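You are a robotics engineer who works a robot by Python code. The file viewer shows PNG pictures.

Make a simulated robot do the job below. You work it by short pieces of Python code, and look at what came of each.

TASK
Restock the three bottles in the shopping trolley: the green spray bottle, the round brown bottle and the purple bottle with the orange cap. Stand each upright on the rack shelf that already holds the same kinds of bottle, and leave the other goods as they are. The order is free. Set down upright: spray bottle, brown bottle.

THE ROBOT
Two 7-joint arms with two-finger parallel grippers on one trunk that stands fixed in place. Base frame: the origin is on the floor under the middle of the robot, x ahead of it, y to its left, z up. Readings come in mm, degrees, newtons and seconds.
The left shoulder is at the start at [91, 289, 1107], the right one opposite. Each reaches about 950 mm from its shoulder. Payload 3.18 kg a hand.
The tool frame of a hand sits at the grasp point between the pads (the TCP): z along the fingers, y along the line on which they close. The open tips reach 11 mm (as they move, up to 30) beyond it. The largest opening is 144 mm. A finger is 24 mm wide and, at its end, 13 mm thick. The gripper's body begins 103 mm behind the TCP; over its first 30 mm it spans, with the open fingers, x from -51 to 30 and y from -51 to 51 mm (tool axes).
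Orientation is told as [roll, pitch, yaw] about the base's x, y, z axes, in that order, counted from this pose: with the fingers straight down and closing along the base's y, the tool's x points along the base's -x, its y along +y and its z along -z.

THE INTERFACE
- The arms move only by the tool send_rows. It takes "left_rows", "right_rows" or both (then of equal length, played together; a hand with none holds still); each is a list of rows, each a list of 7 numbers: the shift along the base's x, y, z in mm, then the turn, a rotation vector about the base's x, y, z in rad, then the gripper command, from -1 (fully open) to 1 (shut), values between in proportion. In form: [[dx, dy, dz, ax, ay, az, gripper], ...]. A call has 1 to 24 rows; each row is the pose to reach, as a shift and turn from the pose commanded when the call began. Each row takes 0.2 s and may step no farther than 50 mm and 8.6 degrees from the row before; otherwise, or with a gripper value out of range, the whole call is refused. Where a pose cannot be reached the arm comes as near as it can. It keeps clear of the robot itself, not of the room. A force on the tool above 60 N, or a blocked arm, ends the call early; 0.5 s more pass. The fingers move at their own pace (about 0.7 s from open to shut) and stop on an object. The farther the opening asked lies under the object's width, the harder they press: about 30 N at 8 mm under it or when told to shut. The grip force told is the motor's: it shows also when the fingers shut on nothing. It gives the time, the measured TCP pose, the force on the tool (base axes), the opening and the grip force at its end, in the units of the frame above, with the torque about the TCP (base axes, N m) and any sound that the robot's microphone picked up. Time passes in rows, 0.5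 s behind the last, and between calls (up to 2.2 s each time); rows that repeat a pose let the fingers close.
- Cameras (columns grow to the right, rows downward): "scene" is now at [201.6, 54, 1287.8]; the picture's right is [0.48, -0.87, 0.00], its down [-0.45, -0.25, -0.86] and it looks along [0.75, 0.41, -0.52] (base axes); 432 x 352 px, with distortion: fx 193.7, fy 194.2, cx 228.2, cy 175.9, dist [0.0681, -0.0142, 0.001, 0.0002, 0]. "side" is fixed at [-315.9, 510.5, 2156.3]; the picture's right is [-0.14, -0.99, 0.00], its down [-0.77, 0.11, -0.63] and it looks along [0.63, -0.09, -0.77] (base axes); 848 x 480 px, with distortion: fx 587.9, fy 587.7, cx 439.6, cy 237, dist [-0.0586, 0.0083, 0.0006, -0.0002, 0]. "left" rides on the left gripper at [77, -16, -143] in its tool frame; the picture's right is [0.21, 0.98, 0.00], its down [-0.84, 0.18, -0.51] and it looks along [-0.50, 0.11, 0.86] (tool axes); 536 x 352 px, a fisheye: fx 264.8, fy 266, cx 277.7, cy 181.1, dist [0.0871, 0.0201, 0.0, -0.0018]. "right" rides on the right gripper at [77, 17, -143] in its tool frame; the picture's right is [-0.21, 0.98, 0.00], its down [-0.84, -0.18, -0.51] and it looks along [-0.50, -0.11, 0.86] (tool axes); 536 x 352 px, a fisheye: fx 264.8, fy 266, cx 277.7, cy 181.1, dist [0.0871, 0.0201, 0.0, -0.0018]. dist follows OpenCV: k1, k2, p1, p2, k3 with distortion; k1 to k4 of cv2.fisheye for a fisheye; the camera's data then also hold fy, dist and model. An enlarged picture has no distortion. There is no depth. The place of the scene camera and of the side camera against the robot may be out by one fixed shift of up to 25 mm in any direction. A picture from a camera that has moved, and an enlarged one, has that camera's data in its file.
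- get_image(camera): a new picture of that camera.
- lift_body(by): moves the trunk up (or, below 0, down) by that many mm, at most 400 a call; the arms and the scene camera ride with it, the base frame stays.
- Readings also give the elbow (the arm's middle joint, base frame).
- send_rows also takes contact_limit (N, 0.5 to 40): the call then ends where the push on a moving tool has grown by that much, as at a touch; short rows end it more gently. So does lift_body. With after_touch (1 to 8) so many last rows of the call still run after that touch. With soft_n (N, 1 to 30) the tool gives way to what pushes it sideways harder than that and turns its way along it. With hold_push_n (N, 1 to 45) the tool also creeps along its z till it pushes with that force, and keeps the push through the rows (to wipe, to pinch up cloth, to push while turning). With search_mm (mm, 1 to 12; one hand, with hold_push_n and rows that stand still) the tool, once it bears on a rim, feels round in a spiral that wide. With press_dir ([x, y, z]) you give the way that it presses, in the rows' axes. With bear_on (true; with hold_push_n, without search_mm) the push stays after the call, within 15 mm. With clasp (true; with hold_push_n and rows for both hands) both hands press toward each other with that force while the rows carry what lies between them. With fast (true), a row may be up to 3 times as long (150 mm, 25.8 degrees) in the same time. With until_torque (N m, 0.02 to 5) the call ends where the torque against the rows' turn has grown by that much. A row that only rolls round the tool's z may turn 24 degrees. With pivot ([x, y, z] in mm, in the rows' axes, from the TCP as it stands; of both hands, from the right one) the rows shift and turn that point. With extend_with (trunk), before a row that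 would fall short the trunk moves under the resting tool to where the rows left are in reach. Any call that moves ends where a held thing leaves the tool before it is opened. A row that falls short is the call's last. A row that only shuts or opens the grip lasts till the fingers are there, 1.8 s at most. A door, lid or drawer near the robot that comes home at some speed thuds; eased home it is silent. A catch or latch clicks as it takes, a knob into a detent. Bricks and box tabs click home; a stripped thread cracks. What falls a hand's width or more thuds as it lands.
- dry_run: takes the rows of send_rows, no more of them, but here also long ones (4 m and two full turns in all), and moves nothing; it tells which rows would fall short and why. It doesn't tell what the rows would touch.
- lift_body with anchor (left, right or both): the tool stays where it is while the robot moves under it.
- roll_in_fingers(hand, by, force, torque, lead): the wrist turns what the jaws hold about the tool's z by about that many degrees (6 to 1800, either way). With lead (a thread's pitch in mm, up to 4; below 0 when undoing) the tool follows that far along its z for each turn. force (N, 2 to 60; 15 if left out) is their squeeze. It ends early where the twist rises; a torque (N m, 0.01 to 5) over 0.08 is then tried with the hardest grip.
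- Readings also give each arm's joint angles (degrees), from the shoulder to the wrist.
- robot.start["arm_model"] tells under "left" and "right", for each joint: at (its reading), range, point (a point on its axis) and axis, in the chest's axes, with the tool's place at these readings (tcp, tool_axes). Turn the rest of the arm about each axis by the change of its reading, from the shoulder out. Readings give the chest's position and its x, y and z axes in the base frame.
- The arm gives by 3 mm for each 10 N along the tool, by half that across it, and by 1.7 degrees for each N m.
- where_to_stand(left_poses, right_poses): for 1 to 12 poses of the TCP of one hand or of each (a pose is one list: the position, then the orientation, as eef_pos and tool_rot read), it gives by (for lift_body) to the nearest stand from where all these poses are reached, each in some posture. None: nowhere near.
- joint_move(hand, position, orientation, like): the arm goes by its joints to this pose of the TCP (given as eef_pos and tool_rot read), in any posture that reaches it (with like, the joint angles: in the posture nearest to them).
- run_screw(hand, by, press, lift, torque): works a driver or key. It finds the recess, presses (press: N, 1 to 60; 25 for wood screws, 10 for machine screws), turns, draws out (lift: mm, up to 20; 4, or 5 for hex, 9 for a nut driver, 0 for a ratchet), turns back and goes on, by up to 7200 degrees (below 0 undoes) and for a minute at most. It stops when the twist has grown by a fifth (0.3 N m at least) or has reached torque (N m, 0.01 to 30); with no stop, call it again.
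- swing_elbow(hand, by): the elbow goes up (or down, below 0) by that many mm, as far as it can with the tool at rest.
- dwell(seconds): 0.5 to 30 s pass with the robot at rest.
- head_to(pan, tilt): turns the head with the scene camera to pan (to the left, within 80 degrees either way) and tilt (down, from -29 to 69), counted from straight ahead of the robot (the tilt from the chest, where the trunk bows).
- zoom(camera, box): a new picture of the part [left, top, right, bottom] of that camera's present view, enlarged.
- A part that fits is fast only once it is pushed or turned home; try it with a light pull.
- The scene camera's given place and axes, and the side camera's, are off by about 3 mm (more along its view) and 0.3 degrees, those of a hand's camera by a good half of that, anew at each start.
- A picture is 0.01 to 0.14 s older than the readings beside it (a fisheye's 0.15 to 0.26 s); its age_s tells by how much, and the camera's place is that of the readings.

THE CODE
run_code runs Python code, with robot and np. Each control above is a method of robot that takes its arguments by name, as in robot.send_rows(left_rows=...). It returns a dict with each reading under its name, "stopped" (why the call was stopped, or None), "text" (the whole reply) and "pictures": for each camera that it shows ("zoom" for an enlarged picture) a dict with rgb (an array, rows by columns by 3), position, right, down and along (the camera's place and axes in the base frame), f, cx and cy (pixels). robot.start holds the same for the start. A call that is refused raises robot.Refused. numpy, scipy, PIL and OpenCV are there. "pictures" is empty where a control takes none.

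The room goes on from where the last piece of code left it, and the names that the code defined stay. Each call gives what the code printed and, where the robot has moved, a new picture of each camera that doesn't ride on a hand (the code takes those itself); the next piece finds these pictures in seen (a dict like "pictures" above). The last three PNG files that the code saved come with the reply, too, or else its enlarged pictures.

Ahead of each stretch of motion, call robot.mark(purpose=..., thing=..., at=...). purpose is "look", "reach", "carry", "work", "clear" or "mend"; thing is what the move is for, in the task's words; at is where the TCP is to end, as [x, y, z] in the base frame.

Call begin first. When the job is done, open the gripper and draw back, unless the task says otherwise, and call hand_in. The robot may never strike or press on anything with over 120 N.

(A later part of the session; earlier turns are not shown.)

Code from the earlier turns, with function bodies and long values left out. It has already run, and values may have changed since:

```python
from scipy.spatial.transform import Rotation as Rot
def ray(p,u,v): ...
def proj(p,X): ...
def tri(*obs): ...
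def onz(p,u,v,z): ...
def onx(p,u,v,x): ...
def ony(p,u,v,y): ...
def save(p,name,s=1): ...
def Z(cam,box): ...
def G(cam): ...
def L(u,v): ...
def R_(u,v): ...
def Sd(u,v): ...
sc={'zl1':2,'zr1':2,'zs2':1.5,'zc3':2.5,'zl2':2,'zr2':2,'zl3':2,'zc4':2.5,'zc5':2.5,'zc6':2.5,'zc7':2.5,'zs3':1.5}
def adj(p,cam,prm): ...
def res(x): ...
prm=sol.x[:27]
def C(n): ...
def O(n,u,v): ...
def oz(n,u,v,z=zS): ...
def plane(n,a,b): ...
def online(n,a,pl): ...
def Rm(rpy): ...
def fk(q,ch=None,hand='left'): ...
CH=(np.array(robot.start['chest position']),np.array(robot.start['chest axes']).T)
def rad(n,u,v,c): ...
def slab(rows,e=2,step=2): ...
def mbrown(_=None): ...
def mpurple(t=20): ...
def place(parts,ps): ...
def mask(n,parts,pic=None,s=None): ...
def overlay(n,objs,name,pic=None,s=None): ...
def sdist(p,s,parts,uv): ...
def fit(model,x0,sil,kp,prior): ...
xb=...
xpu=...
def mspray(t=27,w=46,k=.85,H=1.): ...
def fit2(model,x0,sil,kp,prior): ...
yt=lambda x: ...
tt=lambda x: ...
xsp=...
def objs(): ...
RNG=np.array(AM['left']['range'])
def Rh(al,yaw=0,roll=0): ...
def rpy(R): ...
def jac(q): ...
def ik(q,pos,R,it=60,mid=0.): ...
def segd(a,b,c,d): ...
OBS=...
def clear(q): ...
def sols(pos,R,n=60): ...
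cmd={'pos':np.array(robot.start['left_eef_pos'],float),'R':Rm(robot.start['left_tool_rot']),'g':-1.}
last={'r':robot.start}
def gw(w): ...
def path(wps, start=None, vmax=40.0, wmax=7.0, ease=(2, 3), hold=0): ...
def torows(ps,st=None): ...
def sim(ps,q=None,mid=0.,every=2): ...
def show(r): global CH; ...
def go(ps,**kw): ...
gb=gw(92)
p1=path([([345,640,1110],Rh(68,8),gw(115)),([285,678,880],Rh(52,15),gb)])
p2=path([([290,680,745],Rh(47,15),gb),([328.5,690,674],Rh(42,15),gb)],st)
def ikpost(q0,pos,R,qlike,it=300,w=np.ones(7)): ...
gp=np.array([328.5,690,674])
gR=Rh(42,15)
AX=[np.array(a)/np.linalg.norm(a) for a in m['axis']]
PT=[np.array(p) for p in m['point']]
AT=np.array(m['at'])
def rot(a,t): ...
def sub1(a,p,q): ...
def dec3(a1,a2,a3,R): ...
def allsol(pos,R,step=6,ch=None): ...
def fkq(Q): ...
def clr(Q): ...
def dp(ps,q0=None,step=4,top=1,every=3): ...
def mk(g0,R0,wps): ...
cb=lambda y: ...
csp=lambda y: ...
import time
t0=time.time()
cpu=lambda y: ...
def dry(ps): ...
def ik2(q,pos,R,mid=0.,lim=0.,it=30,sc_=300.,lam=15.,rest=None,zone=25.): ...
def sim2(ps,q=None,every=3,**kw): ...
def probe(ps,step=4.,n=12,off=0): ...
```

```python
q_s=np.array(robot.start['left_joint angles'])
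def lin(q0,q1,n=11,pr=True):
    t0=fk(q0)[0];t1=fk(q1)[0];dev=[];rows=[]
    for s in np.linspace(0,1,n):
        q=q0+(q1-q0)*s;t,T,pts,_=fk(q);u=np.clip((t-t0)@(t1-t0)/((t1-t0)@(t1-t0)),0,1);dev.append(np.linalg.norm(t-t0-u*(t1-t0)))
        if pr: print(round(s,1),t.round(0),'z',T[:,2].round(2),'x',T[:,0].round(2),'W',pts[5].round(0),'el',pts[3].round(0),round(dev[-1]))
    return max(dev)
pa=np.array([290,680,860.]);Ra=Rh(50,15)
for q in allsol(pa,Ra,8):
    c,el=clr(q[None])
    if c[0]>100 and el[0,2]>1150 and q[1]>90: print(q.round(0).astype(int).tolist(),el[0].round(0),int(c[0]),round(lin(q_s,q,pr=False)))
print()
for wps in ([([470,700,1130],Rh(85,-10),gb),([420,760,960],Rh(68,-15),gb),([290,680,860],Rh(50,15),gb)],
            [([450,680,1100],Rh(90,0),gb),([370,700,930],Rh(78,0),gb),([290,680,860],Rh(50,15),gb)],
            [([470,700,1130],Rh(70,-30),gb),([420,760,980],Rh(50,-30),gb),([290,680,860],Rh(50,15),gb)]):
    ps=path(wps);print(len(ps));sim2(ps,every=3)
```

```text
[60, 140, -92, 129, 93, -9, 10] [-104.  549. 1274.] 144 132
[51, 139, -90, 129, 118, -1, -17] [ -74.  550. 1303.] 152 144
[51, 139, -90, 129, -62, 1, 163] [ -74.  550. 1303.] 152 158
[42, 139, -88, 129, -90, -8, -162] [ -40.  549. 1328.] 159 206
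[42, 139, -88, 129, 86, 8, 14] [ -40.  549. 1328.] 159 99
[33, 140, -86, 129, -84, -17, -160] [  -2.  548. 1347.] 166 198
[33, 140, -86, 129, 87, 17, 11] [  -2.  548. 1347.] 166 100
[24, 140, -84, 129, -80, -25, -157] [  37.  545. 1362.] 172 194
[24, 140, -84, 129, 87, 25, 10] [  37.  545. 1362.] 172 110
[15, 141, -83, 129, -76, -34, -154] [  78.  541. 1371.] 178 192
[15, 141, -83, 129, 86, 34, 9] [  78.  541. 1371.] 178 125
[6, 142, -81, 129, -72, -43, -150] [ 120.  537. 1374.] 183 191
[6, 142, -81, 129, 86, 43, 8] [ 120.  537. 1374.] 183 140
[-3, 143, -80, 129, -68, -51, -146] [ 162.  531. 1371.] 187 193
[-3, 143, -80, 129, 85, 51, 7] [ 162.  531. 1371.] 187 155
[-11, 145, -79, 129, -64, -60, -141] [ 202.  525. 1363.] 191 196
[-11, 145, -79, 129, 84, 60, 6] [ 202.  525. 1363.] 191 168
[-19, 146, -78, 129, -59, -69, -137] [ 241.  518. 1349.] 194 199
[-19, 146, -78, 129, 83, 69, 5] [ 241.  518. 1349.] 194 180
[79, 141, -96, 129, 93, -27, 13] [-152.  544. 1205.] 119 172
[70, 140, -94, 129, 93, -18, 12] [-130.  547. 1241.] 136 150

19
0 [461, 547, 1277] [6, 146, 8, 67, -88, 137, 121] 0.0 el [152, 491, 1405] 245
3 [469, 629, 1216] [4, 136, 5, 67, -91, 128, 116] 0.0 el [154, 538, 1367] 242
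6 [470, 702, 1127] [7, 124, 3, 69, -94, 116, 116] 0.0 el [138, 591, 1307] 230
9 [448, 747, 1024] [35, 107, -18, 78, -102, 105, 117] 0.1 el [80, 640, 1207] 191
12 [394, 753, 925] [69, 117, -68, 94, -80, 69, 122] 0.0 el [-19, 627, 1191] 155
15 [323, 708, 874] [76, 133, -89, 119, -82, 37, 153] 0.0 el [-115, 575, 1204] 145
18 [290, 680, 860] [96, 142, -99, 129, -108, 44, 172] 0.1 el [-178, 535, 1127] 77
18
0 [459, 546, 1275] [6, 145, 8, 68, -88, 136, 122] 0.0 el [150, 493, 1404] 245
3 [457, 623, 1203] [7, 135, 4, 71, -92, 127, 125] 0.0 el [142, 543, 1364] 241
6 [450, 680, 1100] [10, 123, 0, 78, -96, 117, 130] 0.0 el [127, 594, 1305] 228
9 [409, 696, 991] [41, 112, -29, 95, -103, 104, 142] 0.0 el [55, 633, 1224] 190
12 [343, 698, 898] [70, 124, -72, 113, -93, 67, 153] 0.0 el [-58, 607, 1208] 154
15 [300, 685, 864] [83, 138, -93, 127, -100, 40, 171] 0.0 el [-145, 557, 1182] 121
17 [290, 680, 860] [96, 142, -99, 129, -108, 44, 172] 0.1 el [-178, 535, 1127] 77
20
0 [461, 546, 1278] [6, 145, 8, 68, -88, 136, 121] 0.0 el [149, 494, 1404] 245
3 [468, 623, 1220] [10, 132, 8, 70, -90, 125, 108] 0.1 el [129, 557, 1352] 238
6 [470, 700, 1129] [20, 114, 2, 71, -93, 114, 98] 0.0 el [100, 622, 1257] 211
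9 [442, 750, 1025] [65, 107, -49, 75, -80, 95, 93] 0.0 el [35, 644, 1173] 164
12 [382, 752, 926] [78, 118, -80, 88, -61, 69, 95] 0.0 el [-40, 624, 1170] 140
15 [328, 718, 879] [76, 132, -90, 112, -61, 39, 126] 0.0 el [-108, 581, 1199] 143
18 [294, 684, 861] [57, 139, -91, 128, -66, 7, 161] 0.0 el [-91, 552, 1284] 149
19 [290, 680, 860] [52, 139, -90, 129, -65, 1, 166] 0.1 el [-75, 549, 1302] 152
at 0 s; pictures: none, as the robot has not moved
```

```python
pa=np.array([300,682,900.]);Ra=Rh(50,15)
Q=allsol(pa,Ra,2);qa=Q[np.argmin(((Q-[-5,145,-78,129,85,55,7])**2).sum(1))];print(qa.round(1))
lin(q_s,qa)
st=dict(pos=pa,R=Ra,g=gb)
p2=path([([292,680,750],Rh(47,15),gb),([328.5,690,674],Rh(42,15),gb)],st)
for kw in (dict(),dict(lim=.1),dict(mid=.02),dict(mid=.05)):
    print(kw);Qx=sim2(p2,qa,every=3,**kw)
Qx=sim2(p2,qa,every=0)
for y in (0,-20,-35):
    print('carry',y);sim2(cb(y),Qx[-1],every=3)
```

```text
[ 18.6 146.9 -80.6 129.6  76.9  28.4  24.1]
0.0 [ 459.  534. 1285.] z [ 0.  0. -1.] x [-1.  0. -0.] W [ 459.  534. 1536.] el [ 150.  485. 1410.] 0
0.1 [ 459.  527. 1239.] z [-0.02 -0.13 -0.99] x [-0.97  0.26 -0.01] W [ 464.  559. 1488.] el [ 143.  489. 1408.] 28
0.2 [ 458.  515. 1195.] z [-0.   -0.28 -0.96] x [-0.89  0.43 -0.12] W [ 459.  586. 1436.] el [ 136.  493. 1407.] 57
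0.3 [ 460.  504. 1159.] z [ 0.06 -0.44 -0.9 ] x [-0.82  0.5  -0.3 ] W [ 444.  613. 1384.] el [ 128.  496. 1405.] 84
0.4 [ 466.  498. 1129.] z [ 0.18 -0.56 -0.81] x [-0.74  0.46 -0.49] W [ 419.  638. 1332.] el [ 120.  500. 1404.] 105
0.5 [ 474.  505. 1104.] z [ 0.35 -0.61 -0.71] x [-0.67  0.37 -0.65] W [ 385.  659. 1282.] el [ 111.  504. 1402.] 116
0.6 [ 478.  530. 1079.] z [ 0.54 -0.57 -0.62] x [-0.61  0.25 -0.76] W [ 344.  673. 1234.] el [ 101.  507. 1400.] 117
0.7 [ 471.  570. 1047.] z [ 0.7  -0.43 -0.57] x [-0.57  0.15 -0.81] W [ 296.  679. 1191.] el [  91.  509. 1398.] 109
0.8 [ 442.  619. 1006.] z [ 0.78 -0.23 -0.58] x [-0.59  0.05 -0.81] W [ 245.  675. 1152.] el [  81.  511. 1397.] 91
0.9 [384. 662. 955.] z [ 0.76 -0.   -0.65] x [-0.65 -0.05 -0.76] W [ 194.  662. 1119.] el [  70.  513. 1395.] 57
1.0 [300. 682. 900.] z [ 0.62  0.17 -0.77] x [-0.74 -0.2  -0.64] W [ 144.  640. 1092.] el [  59.  513. 1393.] 0
{}
0 [298, 682, 888] [20, 145, -81, 130, 80, 27, 20] 0.0 el [54, 524, 1384] 201
3 [292, 680, 791] [22, 128, -87, 126, 100, 33, -11] 0.1 el [53, 594, 1304] 117
6 [313, 686, 696] [23, 110, -90, 116, 105, 43, -25] 0.0 el [71, 641, 1201] 90
8 [328, 690, 674] [24, 105, -90, 112, 105, 45, -27] 0.1 el [77, 648, 1172] 92
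{'lim': 0.1}
0 [298, 682, 888] [20, 145, -81, 130, 80, 27, 20] 0.0 el [52, 524, 1384] 200
3 [292, 680, 791] [23, 128, -88, 126, 101, 32, -12] 0.1 el [51, 594, 1304] 117
6 [313, 686, 696] [24, 110, -91, 116, 105, 43, -25] 0.0 el [70, 641, 1200] 90
8 [328, 690, 674] [24, 105, -91, 112, 105, 45, -27] 0.1 el [76, 648, 1171] 92
{'mid': 0.02}
0 [298, 682, 888] [21, 145, -81, 130, 80, 26, 21] 0.0 el [48, 524, 1383] 200
3 [292, 680, 791] [25, 128, -88, 126, 101, 31, -12] 0.2 el [45, 594, 1302] 116
6 [313, 686, 696] [23, 110, -91, 116, 105, 43, -25] 0.0 el [71, 641, 1201] 90
8 [328, 690, 674] [23, 105, -89, 112, 105, 45, -27] 0.1 el [78, 648, 1172] 93
{'mid': 0.05}
0 [298, 682, 888] [23, 144, -82, 130, 79, 24, 21] 0.0 el [39, 525, 1380] 198
3 [292, 680, 791] [26, 128, -89, 126, 102, 30, -13] 0.0 el [40, 594, 1301] 115
6 [313, 686, 696] [21, 110, -89, 116, 105, 44, -25] 0.0 el [74, 641, 1201] 91
8 [328, 690, 674] [19, 105, -87, 112, 105, 46, -26] 0.2 el [83, 648, 1173] 95
carry 0
0 [328, 690, 674] [24, 105, -90, 112, 105, 45, -27] 0.0 el [77, 648, 1172] 92
3 [325, 687, 750] [24, 118, -88, 121, 105, 40, -22] 0.0 el [60, 625, 1246] 104
6 [348, 680, 860] [26, 135, -79, 128, 102, 26, -4] 0.1 el [37, 569, 1336] 174
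9 [417, 667, 951] [22, 144, -62, 125, 74, 16, 40] 0.0 el [54, 524, 1384] 237
12 [472, 621, 1037] [28, 147, -47, 122, -9, 15, 130] 0.1 el [29, 506, 1394] 237
15 [516, 537, 1101] [29, 147, -28, 123, -43, 25, 168] 0.0 el [27, 499, 1399] 238
18 [606, 470, 1113] [12, 147, -12, 112, -40, 26, 172] 12.4 el [116, 492, 1409] 245
21 [714, 432, 1115] [-8, 147, 5, 93, -40, 33, 172] 20.5 el [220, 485, 1387] 184
24 [770, 420, 1115] [-19, 147, 15, 80, -46, 39, 172] 21.9 el [273, 480, 1359] 130
carry -20
0 [328, 690, 674] [24, 105, -90, 112, 105, 45, -27] 0.0 el [77, 648, 1172] 92
3 [325, 687, 750] [24, 118, -88, 121, 105, 40, -22] 0.0 el [60, 625, 1246] 104
6 [348, 680, 860] [27, 135, -80, 127, 96, 25, 0] 0.0 el [31, 570, 1333] 172
9 [417, 667, 951] [14, 146, -64, 121, 60, 31, 42] 0.0 el [90, 516, 1393] 241
12 [472, 621, 1037] [23, 147, -50, 115, 14, 33, 87] 0.0 el [53, 507, 1397] 239
15 [516, 537, 1101] [24, 147, -34, 114, -6, 38, 108] 0.0 el [49, 502, 1401] 240
18 [606, 470, 1113] [10, 147, -15, 107, -9, 34, 124] 0.1 el [127, 494, 1407] 245
21 [714, 432, 1115] [-9, 147, 2, 91, -19, 36, 136] 0.1 el [225, 486, 1384] 180
24 [770, 420, 1115] [-20, 147, 12, 78, -26, 40, 141] 0.0 el [275, 482, 1357] 130
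carry -35
0 [328, 690, 674] [24, 105, -90, 112, 105, 45, -27] 0.0 el [77, 648, 1172] 92
3 [325, 687, 750] [24, 118, -88, 121, 105, 40, -22] 0.0 el [60, 625, 1246] 104
6 [348, 680, 860] [28, 134, -80, 126, 91, 24, 3] 0.1 el [28, 571, 1331] 171
9 [417, 667, 951] [12, 145, -64, 117, 52, 39, 42] 0.0 el [103, 519, 1390] 241
12 [472, 621, 1037] [16, 147, -51, 108, 17, 48, 69] 0.0 el [84, 507, 1400] 242
15 [516, 537, 1101] [18, 147, -35, 105, 1, 55, 81] 0.0 el [84, 503, 1403] 242
18 [606, 470, 1113] [5, 147, -18, 99, 1, 50, 93] 0.0 el [153, 495, 1402] 245
21 [714, 432, 1115] [-13, 147, 0, 82, -5, 51, 105] 0.1 el [246, 487, 1372] 161
24 [770, 420, 1115] [-24, 147, 11, 68, -13, 55, 110] 0.0 el [296, 482, 1340] 113
at 0 s; pictures: none, as the robot has not moved
```

```python
print([ony(*O('zs5',650,624),y) for y in (590,600,610,620)])
print('flap lower edge',[onz(*O('zl4',u,v),680) for u,v in [(222,28),(592,98),(630,80)]],[onx(*O('zl4',u,v),80) for u,v in [(700,5)]])
print([onz(*O('zs5',u,v),z) for u,v in [(265,716),(650,624)] for z in (750,800,850,900)])
print([onz(*O('zs5',u,v),965) for u,v in [(330,716),(1010,555)]])
print(robot.start['left_joint angles'],rpy(Ra))
```

```text
[array([   9.6,  590. , 1042.6]), array([ 53. , 600. , 900.9]), array([ 96.3, 610. , 759.1]), array([139.7, 620. , 617.4])]
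flap lower edge [array([ 95.1, 605.6, 680. ]), array([ 71.5, 887.1, 680. ]), array([ 57.3, 908.8, 680. ])] [array([ 80. , 859. , 815.1])]
[array([ 88. , 736.2, 750. ]), array([ 73. , 728.2, 800. ]), array([ 58.1, 720.2, 850. ]), array([ 43.2, 712.2, 900. ]), array([ 99.1, 610.6, 750. ]), array([ 83.8, 607.1, 800. ]), array([ 68.5, 603.6, 850. ]), array([ 53.2, 600.1, 900. ])]
[array([ 21.4, 684.1, 965. ]), array([ 37.8, 494. , 965. ])]
[6.0, 146.7, 8.4, 67.7, -87.9, 137.7, 121.9] [  0. -40.  15.]
at 0 s; pictures: none, as the robot has not moved
```

```python
OBS['flapmid']=([84,560,812],[52,950,812])
pa=np.array([298,682,880.]);Ra=Rh(50,15)
Q=allsol(pa,Ra,1);qa=Q[np.argmin(((Q-[5,142,-80,129,85,45,8])**2).sum(1))];print(qa.round(1),lin(q_s,qa,pr=False))
def jm(pos,R,q):
    r=robot.joint_move(hand='left',position=[float(x) for x in pos],orientation=[float(x) for x in rpy(R)],like=[float(x) for x in q]);last['r']=r
    if r['stopped']: cmd.update(pos=np.array(r['left_eef_pos'],float),R=Rm(r['left_tool_rot']))
    else: cmd.update(pos=np.array(pos,float),R=R)
    show(r);return r
robot.mark(purpose='reach',thing='round brown bottle',at=[328,690,679])
r=jm(pa,Ra,qa)
hl=G('left');save(hl,'a.png',2)
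```

```text
[  3.8 145.7 -79.8 129.3  82.7  43.9  13.6] 144.47542794829474
{'stopped': None, 'time': 4.9, 'left_eef_pos': [298.8, 681.6, 879.7], 'left_tool_rot': [0.0, -40.0, 14.8], 'left_wrist_force': [0.2, 0.5, 0.5], 'left_moment': [0.01, 0.0, 0.0], 'left_finger_gap': 144.1, 'left_gripper_force': 0.1, 'left_joint angles': [4.8, 145.6, -80.1, 129.2, 82.0, 43.4, 13.9], 'left_elbow': [130.1, 521.2, 1384.6], 'chest position': [71.0, -0.8, 1109.1]}
[] {'up': ('handle', 242), 'fore': ('bar', 155), 'hand': ('rimR', 138)}
at 5 s; pictures: scene, side, a.png
```

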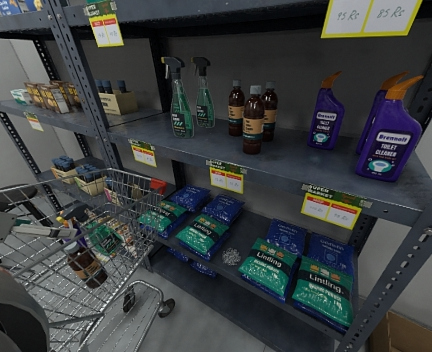

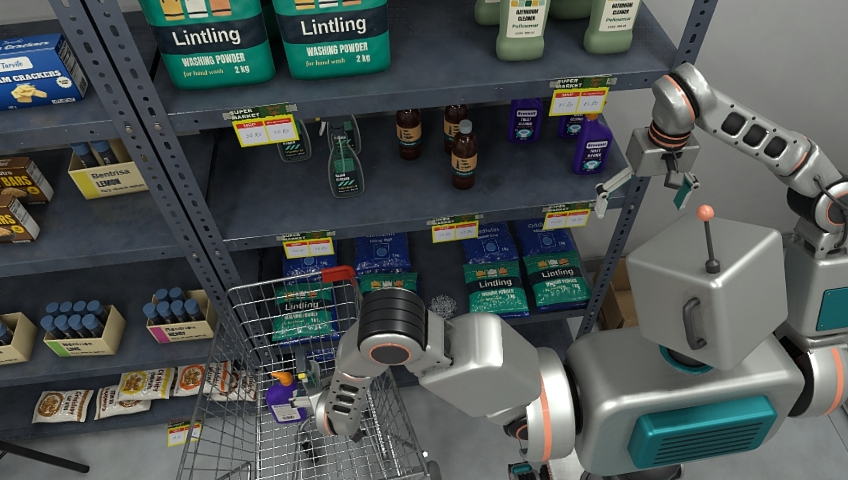

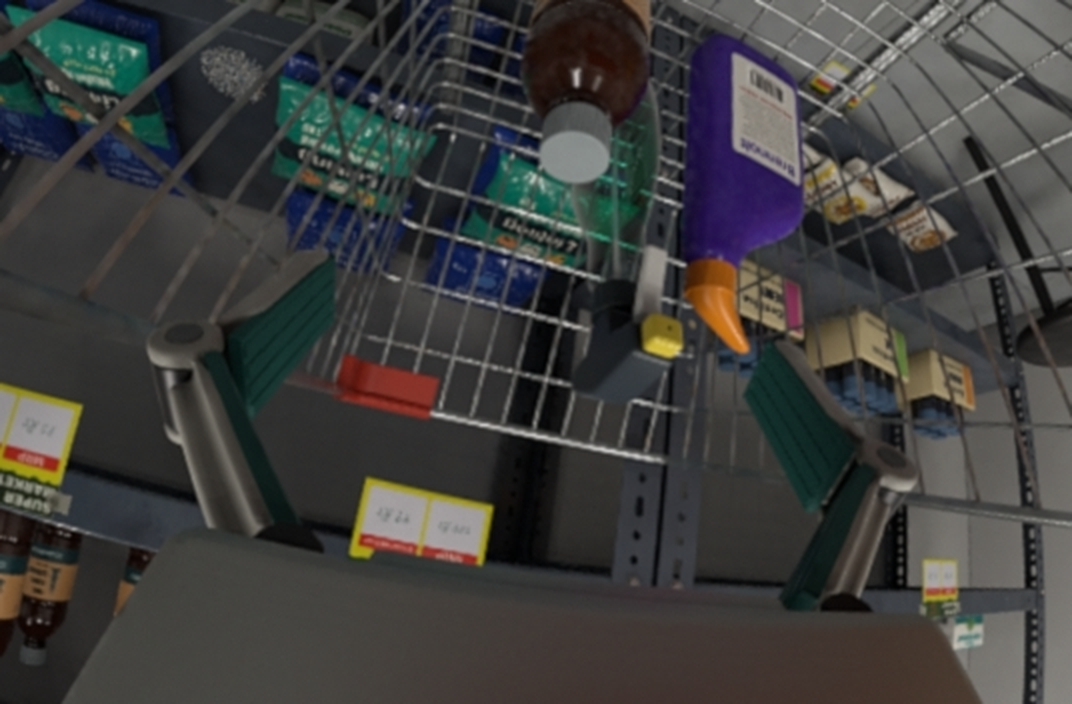

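```python
print(r['text'])
zh=Z('left',[240,0,420,210]);sc['zh']=2
overlay(None,objs(),'a.png',zh,2)
# finger geometry in the tool frame from the hand picture
def toolcam(p,r=None):
    r=r or last['r'];R=Rm(r['left_tool_rot']);q=dict(p);q['position']=R.T@(p['position']-np.array(r['left_eef_pos']))
    for k in('right','down','along'): q[k]=R.T@p[k]
    return q
tl=toolcam(hl);print(tl['position'])
print('pad+',[ony(tl,u/2,v/2,72) for u,v in [(768,341),(743,392),(810,510),(858,447)]])
print('pad-',[ony(tl,u/2,v/2,-72) for u,v in [(333,255),(333,320),(250,418),(226,338)]])
print('outer',[onx(tl,u/2,v/2,12) for u,v in [(800,350),(835,410),(915,470),(887,462),(300,252),(255,290),(147,345),(185,335)]])
zs6=Z('side',[270,330,400,460]);save(zs6,'b.png',1.5)
zc9=Z('scene',[0,190,130,310]);save(zc9,'c.png',2.5)
```

```text
time: 4.9
left_eef_pos: [298.8, 681.6, 879.7]
left_tool_rot: [0.0, -40.0, 14.8]
left_wrist_force: [0.2, 0.5, 0.5]
left_moment: [0.01, 0.0, 0.0]
left_finger_gap: 144.1
left_gripper_force: 0.1
left_joint angles: [4.8, 145.6, -80.1, 129.2, 82.0, 43.4, 13.9]
left_elbow: [130.1, 521.2, 1384.6]
right_eef_pos: [341.1, 40.6, 1349.4]
right_tool_rot: [0.1, 0.0, -0.1]
right_wrist_force: [-0.6, -0.3, 0.0]
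right_moment: [0.0, 0.02, -0.02]
right_finger_gap: 143.7
right_gripper_force: 0.0
right_joint angles: [166.9, -3.1, -94.1, 57.7, -91.3, 153.0, -170.8]
right_elbow: [244.0, -237.0, 1433.1]
trunk travel left (down, up): [-190.0, 180.0]
chest position: [71.0, -0.8, 1109.1]
chest axes: [[0.9802, 0.0, -0.198], [0.0, 1.0, 0.0], [0.198, 0.0, 0.9802]]
head pan, tilt: [29.0, 31.2]
[  77.81181785  -15.63962238 -142.83306065]
pad+ [array([12.7, 72. , 10. ]), array([-9.5, 72. , 11.4]), array([ -6.7,  72. , -49.6]), array([ 17.4,  72. , -52.1])]
pad- [array([ 14.9, -72. ,   5.8]), array([ -8.1, -72. ,   6.7]), array([ -5.4, -72. , -50.6]), array([ 19.4, -72. , -56.2])]
outer [array([12. , 85.2,  9.9]), array([ 12. ,  80.9, -27. ]), array([ 12. ,  95.9, -50.7]), array([ 12. ,  86.9, -48.9]), array([ 12. , -85.1,  10.6]), array([ 12. , -84.8, -19.9]), array([ 12. , -94.6, -54.1]), array([ 12. , -88.9, -47.3])]
at 5 s; pictures: a.png, b.png, c.png
```

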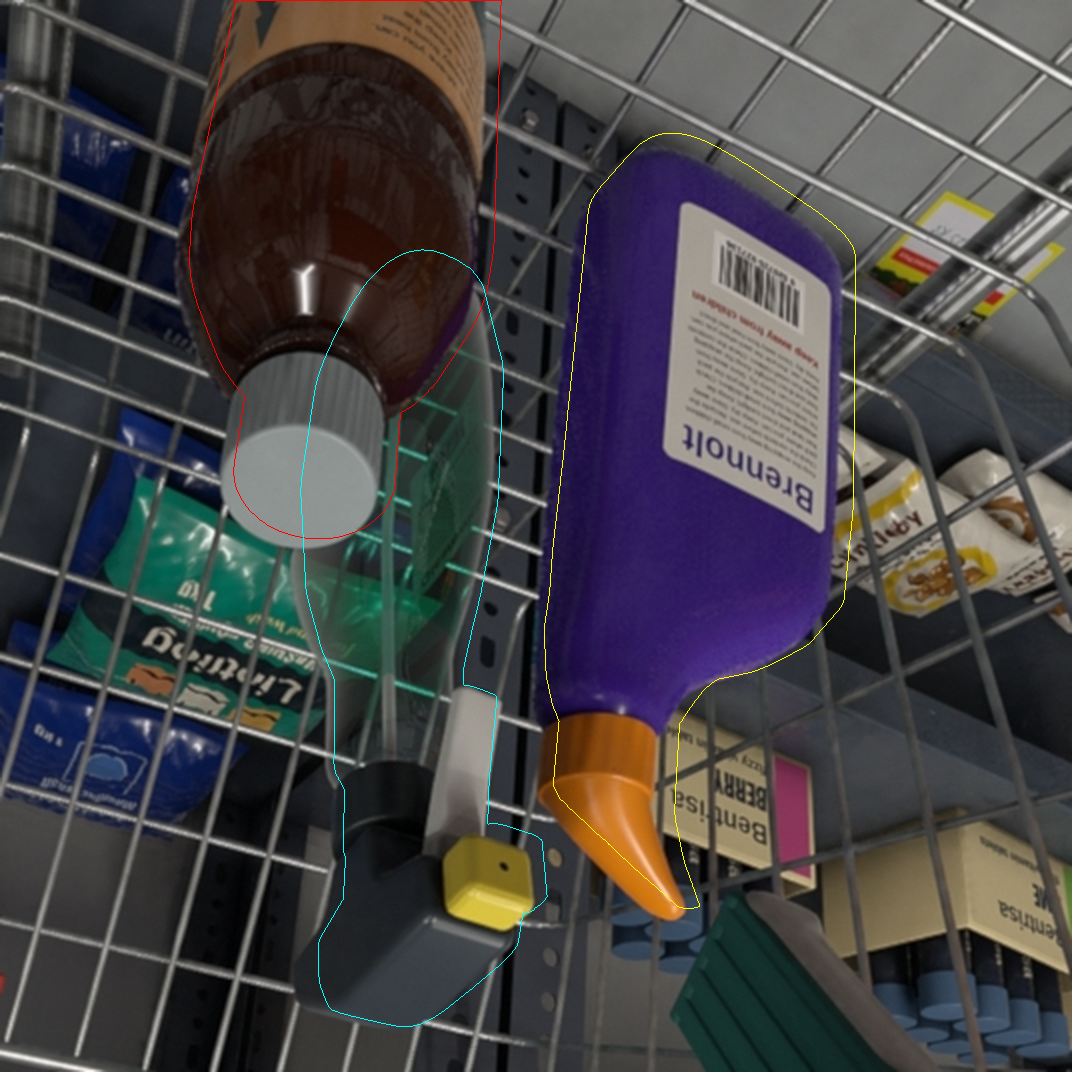

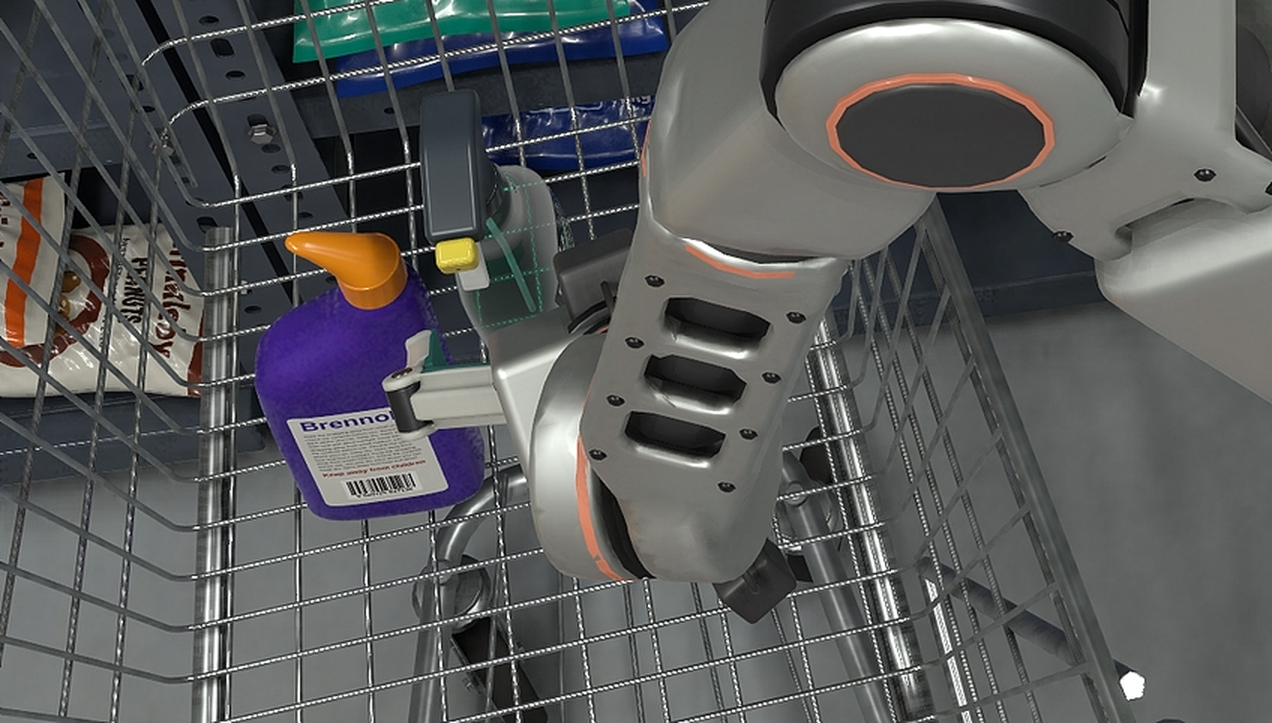

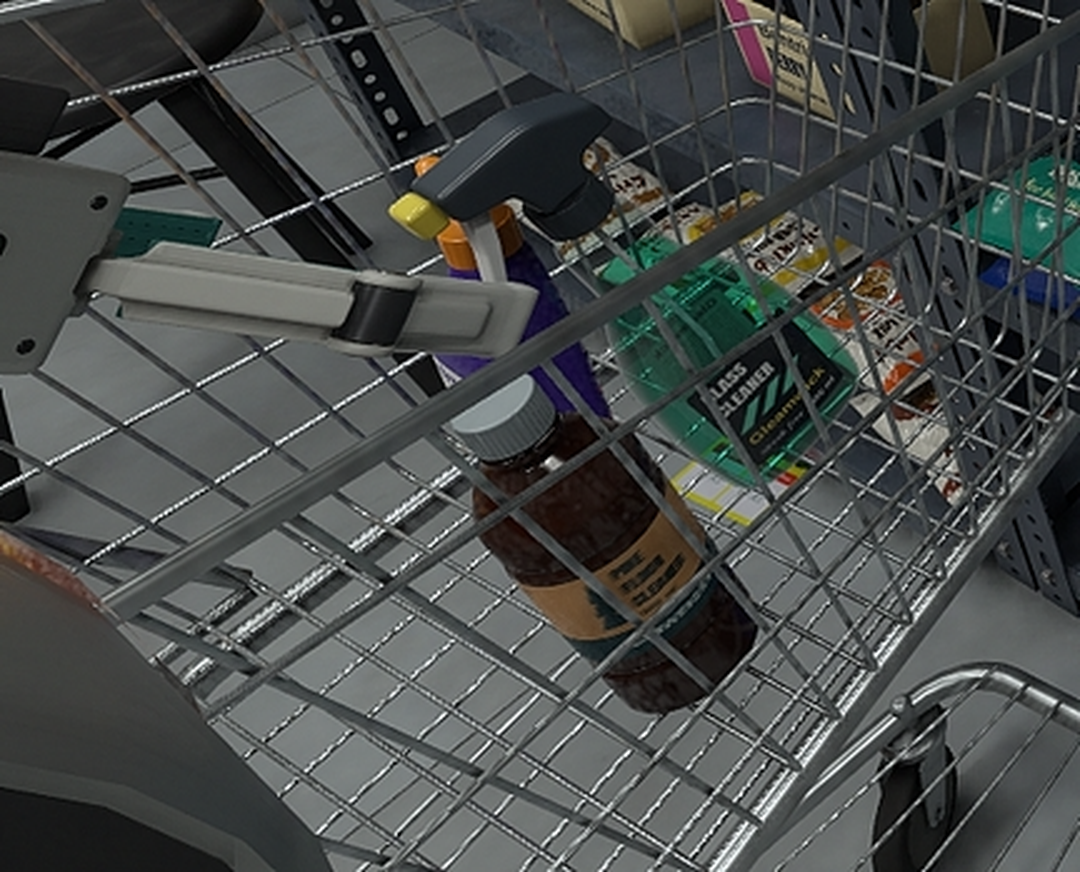

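```python
def AD(p,cam): return adj(p,cam,prm)
t_=np.array(r['left_eef_pos']);R_h=Rm(r['left_tool_rot']);s6=AD(zs6,'side')
for loc in ([77,-16,-143],[100,-16,-143],[0,0,-251],[0,0,-103],[-51,0,-103],[-51,0,-133],[-70,0,-150],[0,85,10],[0,0,-200]):
    print(loc,(proj(s6,t_+R_h@np.array(loc))*1.5).round(0),(proj(AD(zc9,'scene'),t_+R_h@np.array(loc))*2.5).round(0))
zr4=Z('right',[380,0,536,110]);save(zr4,'a.png',2)
zc10=Z('scene',[0,170,70,270]);save(zc10,'b.png',2.5)
```

```text
[77, -16, -143] [[739. 540.]] [[-268.  520.]]
[100, -16, -143] [[757. 596.]] [[-319.  612.]]
[0, 0, -251] [[661. 442.]] [[-789.  159.]]
[0, 0, -103] [[630. 343.]] [[ 15. 240.]]
[-51, 0, -103] [[590. 222.]] [[98. 81.]]
[-51, 0, -133] [[595. 237.]] [[-15.  60.]]
[-70, 0, -150] [[582. 199.]] [[-50. -15.]]
[0, 85, 10] [[416. 355.]] [[197. 236.]]
[0, 0, -200] [[650. 405.]] [[-444.  194.]]
at 5 s; pictures: a.png, b.png
```

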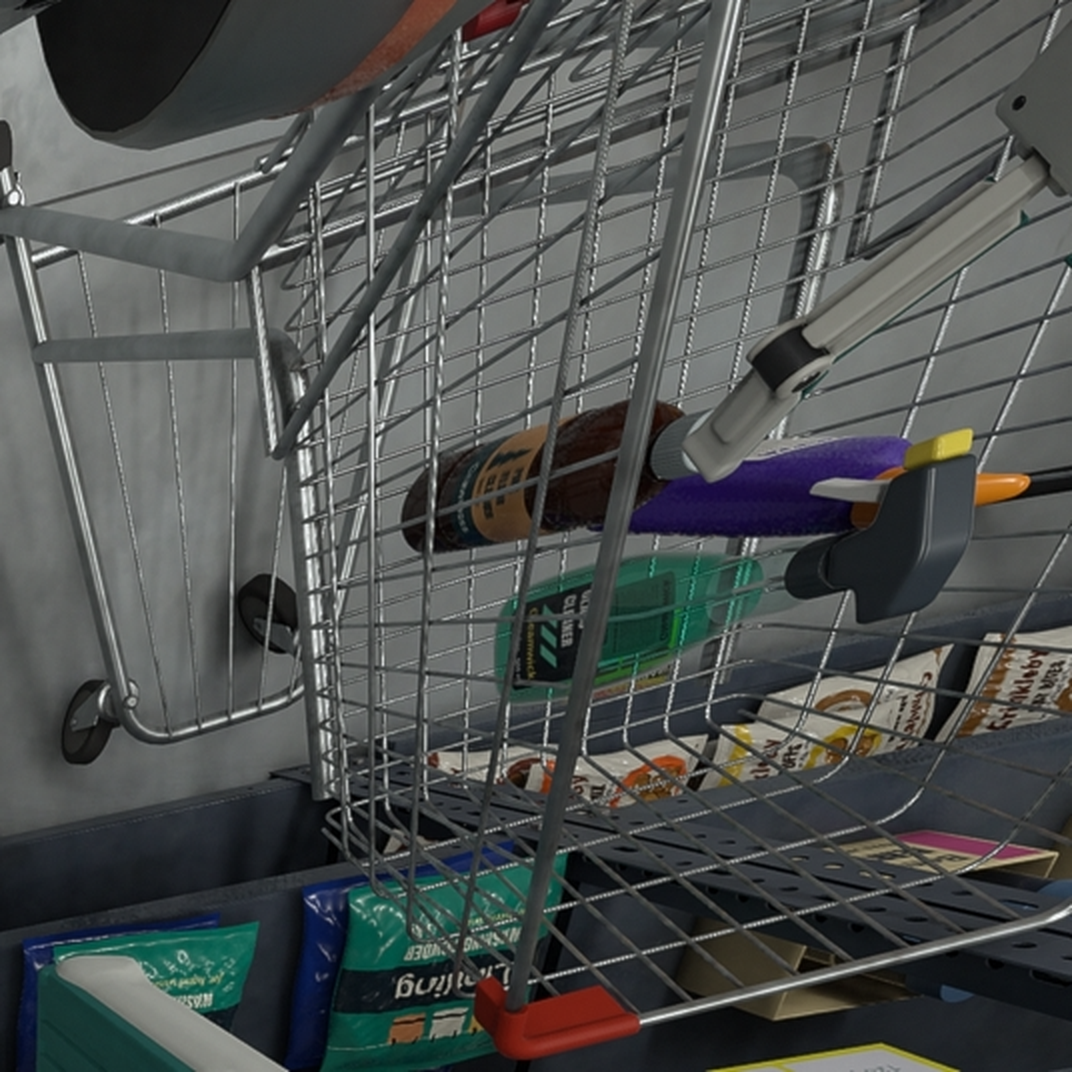

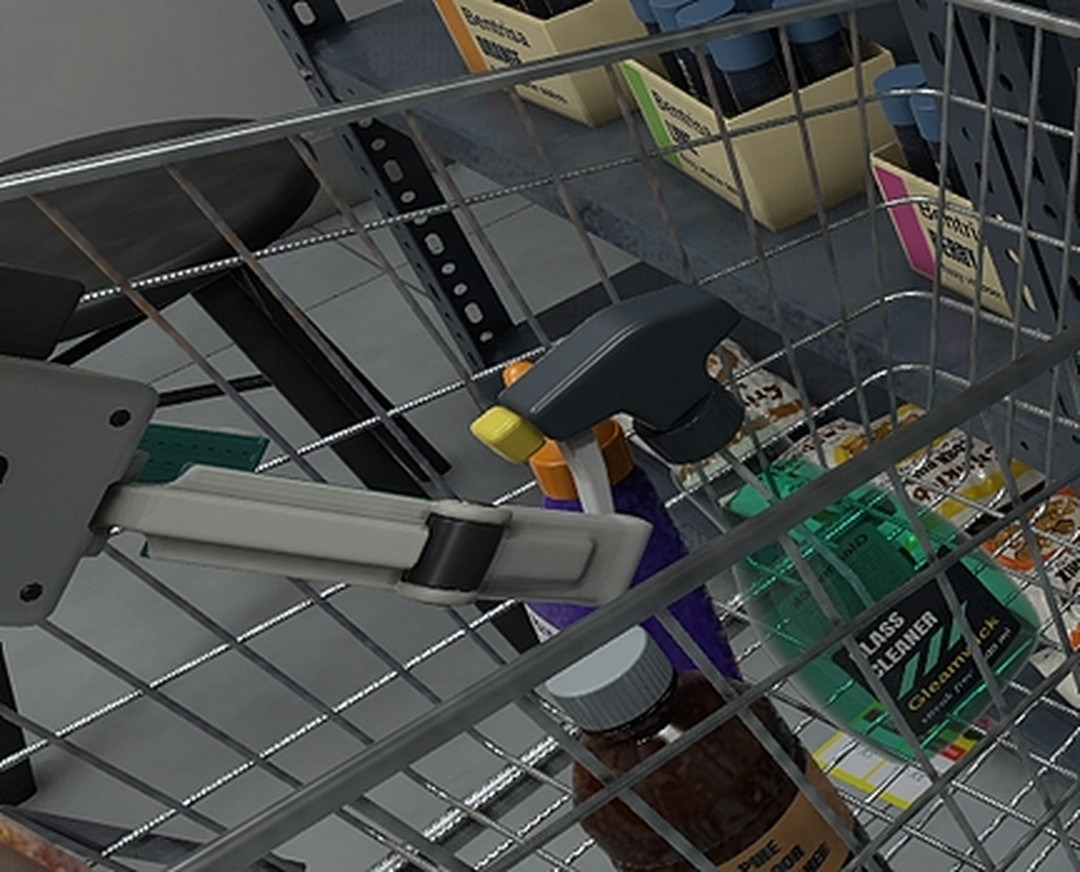

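```python
for x in (xb,xpu,xsp): x[1]-=2.5
from scipy.spatial import cKDTree
def tipz(w): return 30-(111-np.sqrt(111**2-(w/2-10)**2))
def boxpts(lo,hi,d=4.):
    g=np.stack(np.meshgrid(*[np.linspace(a,b,max(2,int((b-a)/d)+1)) for a,b in zip(lo,hi)]),-1).reshape(-1,3)
    return g[(np.isclose(g,lo)|np.isclose(g,hi)).any(1)]
def grip_pts(w):
    t=tipz(w);out={}
    for s,n in((1,'+'),(-1,'-')):
        out['pad'+n]=boxpts([-12.5,w/2,t-62],[12.5,w/2+14,t],3)*[1,s,1]
        k=boxpts([-17,w/2+3,t-73],[17,w/2+25,t-47])
        l=np.vstack([boxpts([-14,-10,-6],[14,10,6],5)+np.array([0,w/2+13,t-60])*(1-u)+np.array([0,25,-125])*u for u in np.linspace(0,1,9)])
        out['link'+n]=np.vstack([k,l])*[1,s,1]
    out['body']=boxpts([-51,-51,-200],[30,51,-100],6);out['cam']=boxpts([30,-40,-175],[110,10,-125],6)
    return out
def trees(): return {n:cKDTree(np.vstack([np.vstack(p) for p in o])) for n,o in zip(('brown','purple','spray'),objs())}
def gclear(ps,TR,wmin=0,every=1):
    for i,(p,R,g) in enumerate(ps):
        if i%every and i<len(ps)-1: continue
        w=max(wmin,(1-g)*72);gp_=grip_pts(w);o={}
        for n,tr in TR.items():
            ds={k:tr.query(v@R.T+p)[0].min() for k,v in gp_.items()};k=min(ds,key=ds.get);o[n]=(k,round(ds[k]))
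        print(i,p.round(0),round(w),o)
TR=trees()
def onaxis(x,h,loc=(0,0)): return place([[np.array([[loc[0],loc[1],h]],float)]],x)[0][0][0]
gB=onaxis(xb,105);print(gB)
gb=gw(90)
p2a=path([([293,679,790],Rh(48,15),gw(96)),([300,680,730],Rh(45,15),gb)],vmax=32)
gclear(p2a,TR)
gclear(path([(gB,Rh(42,15),gb)],dict(pos=p2a[-1][0],R=p2a[-1][1],g=gb),vmax=20),TR)
sim2(p2a,every=2)
print(robot.dry_run(left_rows=torows(p2a))['text'])
```

```text
[328.08396076 687.56097627 679.1940528 ]
0 [297. 681. 871.] 137 {'brown': ('pad-', 92), 'purple': ('pad+', 108), 'spray': ('pad+', 49)}
1 [295. 681. 853.] 124 {'brown': ('pad-', 72), 'purple': ('pad+', 95), 'spray': ('pad+', 39)}
2 [293. 679. 825.] 108 {'brown': ('pad+', 48), 'purple': ('pad+', 81), 'spray': ('pad+', 41)}
3 [293. 679. 798.] 98 {'brown': ('pad+', 34), 'purple': ('pad+', 76), 'spray': ('pad+', 55)}
4 [294. 679. 771.] 93 {'brown': ('pad+', 27), 'purple': ('pad+', 69), 'spray': ('pad+', 61)}
5 [296. 679. 750.] 91 {'brown': ('pad+', 18), 'purple': ('pad+', 64), 'spray': ('pad+', 68)}
6 [299. 680. 737.] 90 {'brown': ('pad+', 13), 'purple': ('pad+', 62), 'spray': ('pad+', 74)}
7 [300. 680. 730.] 90 {'brown': ('pad+', 12), 'purple': ('pad+', 60), 'spray': ('pad+', 78)}
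0 [303. 681. 725.] 90 {'brown': ('pad+', 12), 'purple': ('pad+', 58), 'spray': ('pad+', 75)}
1 [308. 682. 715.] 90 {'brown': ('pad+', 12), 'purple': ('pad+', 53), 'spray': ('pad+', 68)}
2 [316. 684. 701.] 90 {'brown': ('pad+', 12), 'purple': ('pad+', 46), 'spray': ('pad+', 59)}
3 [322. 686. 690.] 90 {'brown': ('pad+', 12), 'purple': ('pad+', 41), 'spray': ('pad+', 52)}
4 [326. 687. 683.] 90 {'brown': ('pad+', 12), 'purple': ('pad+', 38), 'spray': ('pad+', 48)}
5 [328. 688. 679.] 90 {'brown': ('pad+', 12), 'purple': ('pad+', 37), 'spray': ('pad+', 47)}
0 [297, 681, 871] [5, 144, -80, 129, 84, 43, 12] 0.0 el [128, 525, 1380] 195
2 [293, 679, 825] [5, 136, -80, 128, 92, 44, 0] 0.0 el [122, 562, 1344] 155
4 [294, 679, 771] [5, 126, -80, 125, 98, 48, -13] 0.0 el [117, 602, 1291] 114
6 [299, 680, 737] [5, 119, -80, 122, 100, 50, -19] 0.0 el [112, 621, 1252] 99
7 [300, 680, 730] [5, 118, -80, 121, 101, 51, -20] 0.1 el [112, 625, 1244] 97
every row is in reach
at 5 s; pictures: scene, side
```

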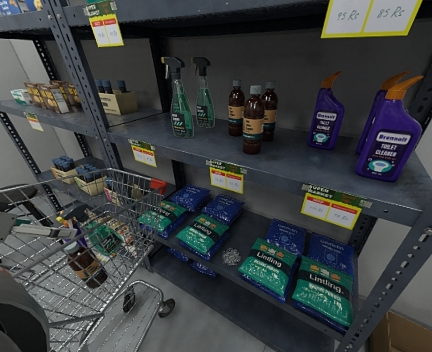

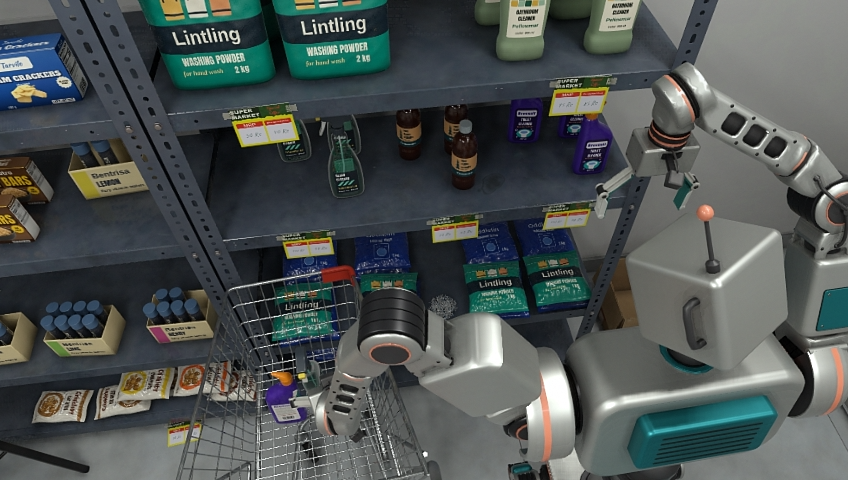

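```python
p2a=path([([300,680,790],Rh(48,15),gw(96)),([308,682,728],Rh(45.5,15),gb)],vmax=32)
r=go(p2a)
hl=G('left');overlay(None,objs(),'a.png',hl,2)
zs6=Z('side',[270,350,440,480]);save(zs6,'b.png',1.5)
```

```text
{'stopped': None, 'time': 7.3, 'left_eef_pos': [306.1, 682.1, 727.2], 'left_tool_rot': [0.1, -44.4, 15.0], 'left_wrist_force': [-0.1, -0.1, -0.2], 'left_moment': [-0.01, 0.0, 0.03], 'left_finger_gap': 89.6, 'left_gripper_force': 0.1, 'left_joint angles': [3.1, 117.3, -77.2, 120.3, 102.5, 49.9, -19.3], 'left_elbow': [118.7, 628.2, 1244.0], 'chest position': [71.0, -0.8, 1109.1]}
["left joints allow a turn about the tool's z of: [150.0, -250.0]"] {'up': ('handle', 210), 'fore': ('bar', 105), 'hand': ('flapmid', 107)}
at 7 s; pictures: scene, side, a.png, b.png
```

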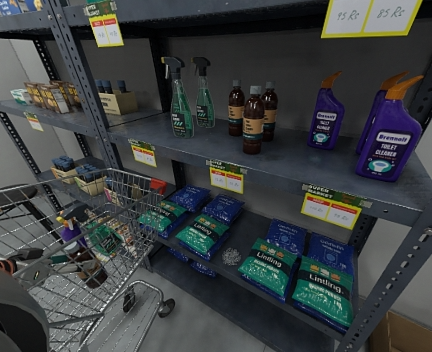

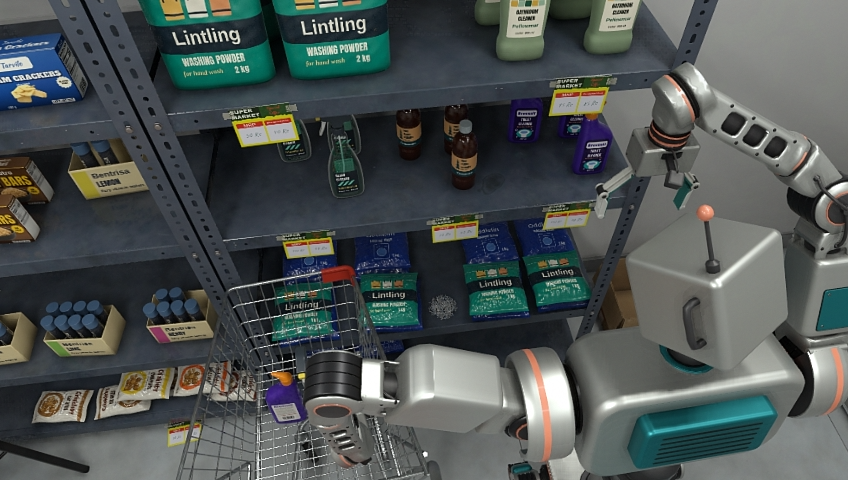

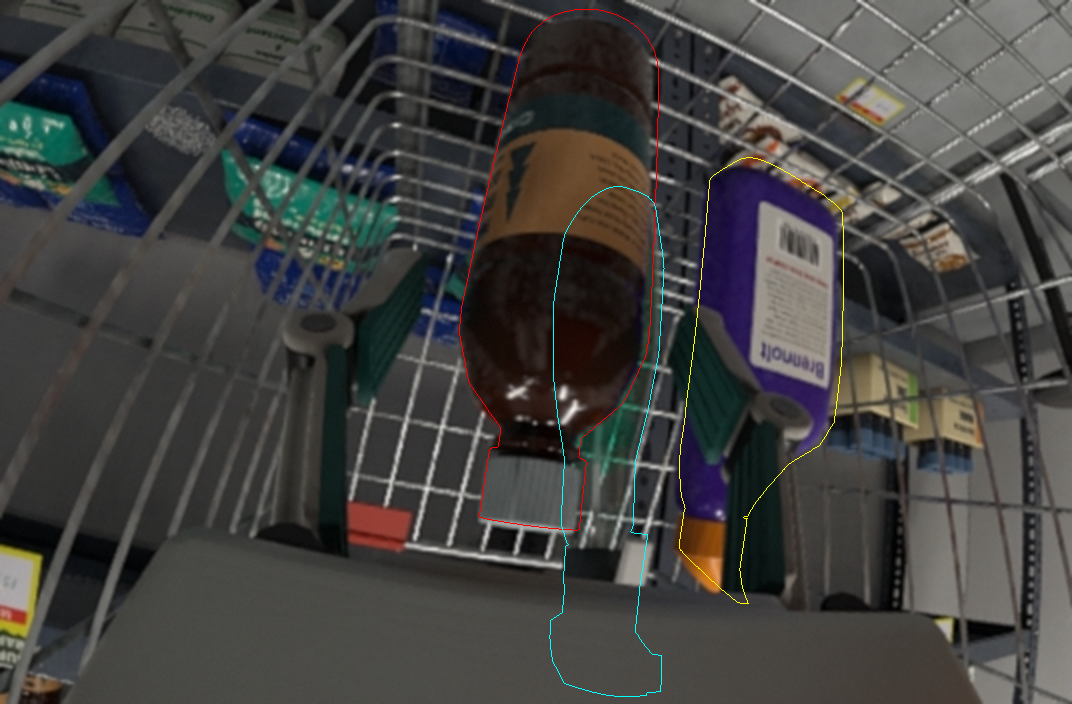

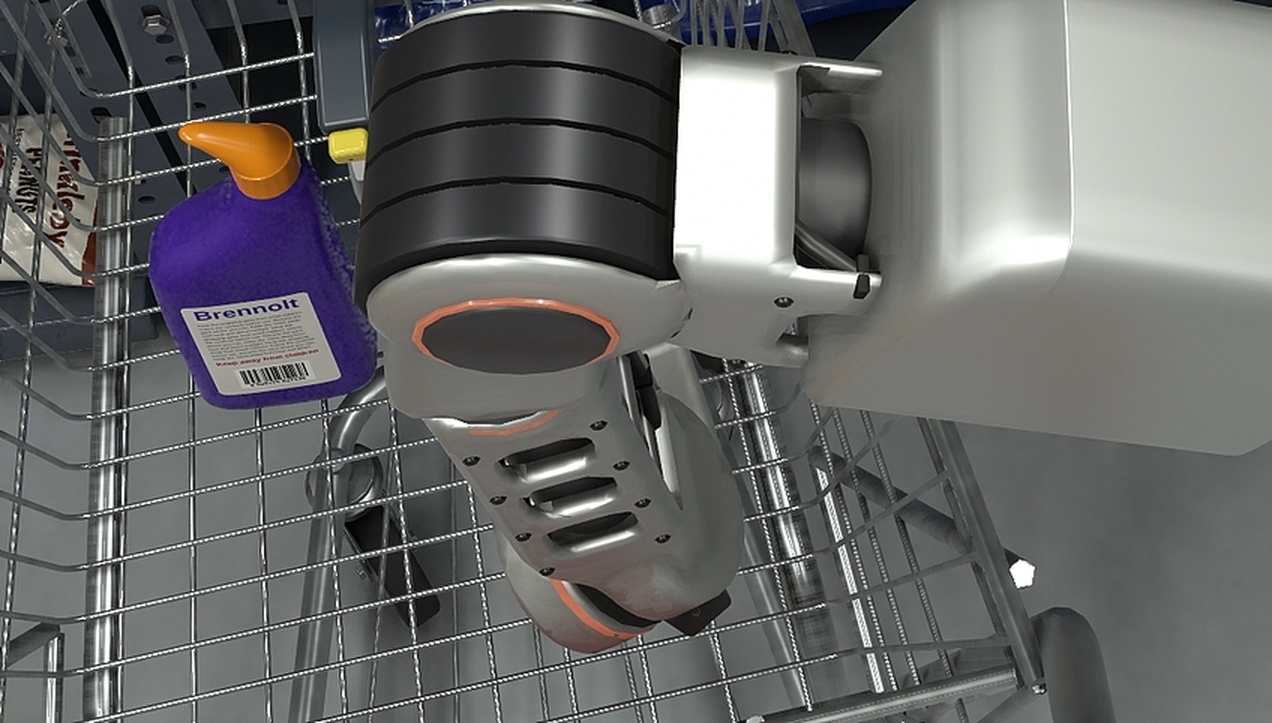

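```python
gR=Rh(42,15)
p2b=path([(gB,gR,gb)],vmax=22,ease=(1,2))
stg=dict(pos=gB,R=gR,g=1.)
def carryB(y): return path([([322,683,790],Rh(43,15),1),([365,675,960],Rh(45,0),1),([490,610,1085],Rh(46.4,y+5),1),([600,490,1125],Rh(46.4,y),1)],stg)
cB=carryB(-25);stp=dict(pos=cB[-1][0],R=cB[-1][1],g=1.)
iB=path([([755,422,1122],Rh(46.4,-25),1),([760,420,1110],Rh(46.4,-25),1)],stp,vmax=30)
Qx=sim2(p2b+cB+iB,every=2);print([clear(q) for q in Qx[-3:]])
dry(p2b+cB+iB)
```

```text
0 [312, 683, 718] [3, 115, -77, 119, 103, 50, -20] 0.1 el [116, 630, 1232] 107
2 [325, 687, 686] [3, 109, -75, 114, 104, 51, -24] 0.0 el [111, 642, 1191] 107
4 [326, 687, 692] [4, 109, -75, 115, 103, 52, -23] 0.0 el [111, 641, 1196] 108
6 [322, 684, 758] [4, 121, -77, 122, 101, 51, -17] 0.0 el [117, 616, 1264] 114
8 [326, 681, 836] [6, 135, -78, 127, 93, 47, -4] 0.1 el [118, 569, 1337] 158
10 [346, 678, 912] [7, 146, -76, 125, 72, 47, 18] 0.0 el [121, 516, 1389] 225
12 [378, 671, 983] [29, 147, -69, 119, 25, 33, 67] 0.2 el [14, 511, 1384] 234
14 [427, 648, 1039] [28, 147, -57, 112, 7, 42, 81] 0.0 el [25, 508, 1389] 236
16 [484, 614, 1082] [22, 147, -46, 105, 3, 49, 85] 0.0 el [60, 505, 1398] 239
18 [539, 565, 1109] [16, 147, -34, 102, 0, 49, 94] 0.0 el [90, 501, 1402] 242
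20 [582, 514, 1123] [12, 147, -23, 102, -3, 46, 104] 0.0 el [116, 496, 1404] 245
22 [600, 490, 1125] [10, 147, -19, 102, -5, 44, 109] 0.1 el [127, 494, 1404] 245
24 [626, 479, 1125] [6, 147, -14, 99, -5, 43, 112] 0.0 el [150, 493, 1402] 245
26 [677, 456, 1125] [-3, 147, -6, 92, -8, 42, 118] 0.0 el [196, 489, 1391] 208
28 [729, 433, 1124] [-12, 147, 3, 83, -14, 43, 125] 0.0 el [242, 484, 1373] 160
30 [758, 421, 1117] [-18, 147, 9, 78, -18, 44, 128] 0.0 el [269, 482, 1358] 135
31 [760, 420, 1110] [-19, 147, 9, 78, -18, 43, 129] 0.0 el [272, 483, 1356] 136
[{'up': ('handle', 245), 'fore': ('lipU', 90), 'hand': ('lipU', 90)}, {'up': ('handle', 245), 'fore': ('lipU', 87), 'hand': ('lipU', 87)}, {'up': ('handle', 245), 'fore': ('lipU', 91), 'hand': ('lipU', 91)}]
every row is in reach
at 7 s; pictures: scene, side
```

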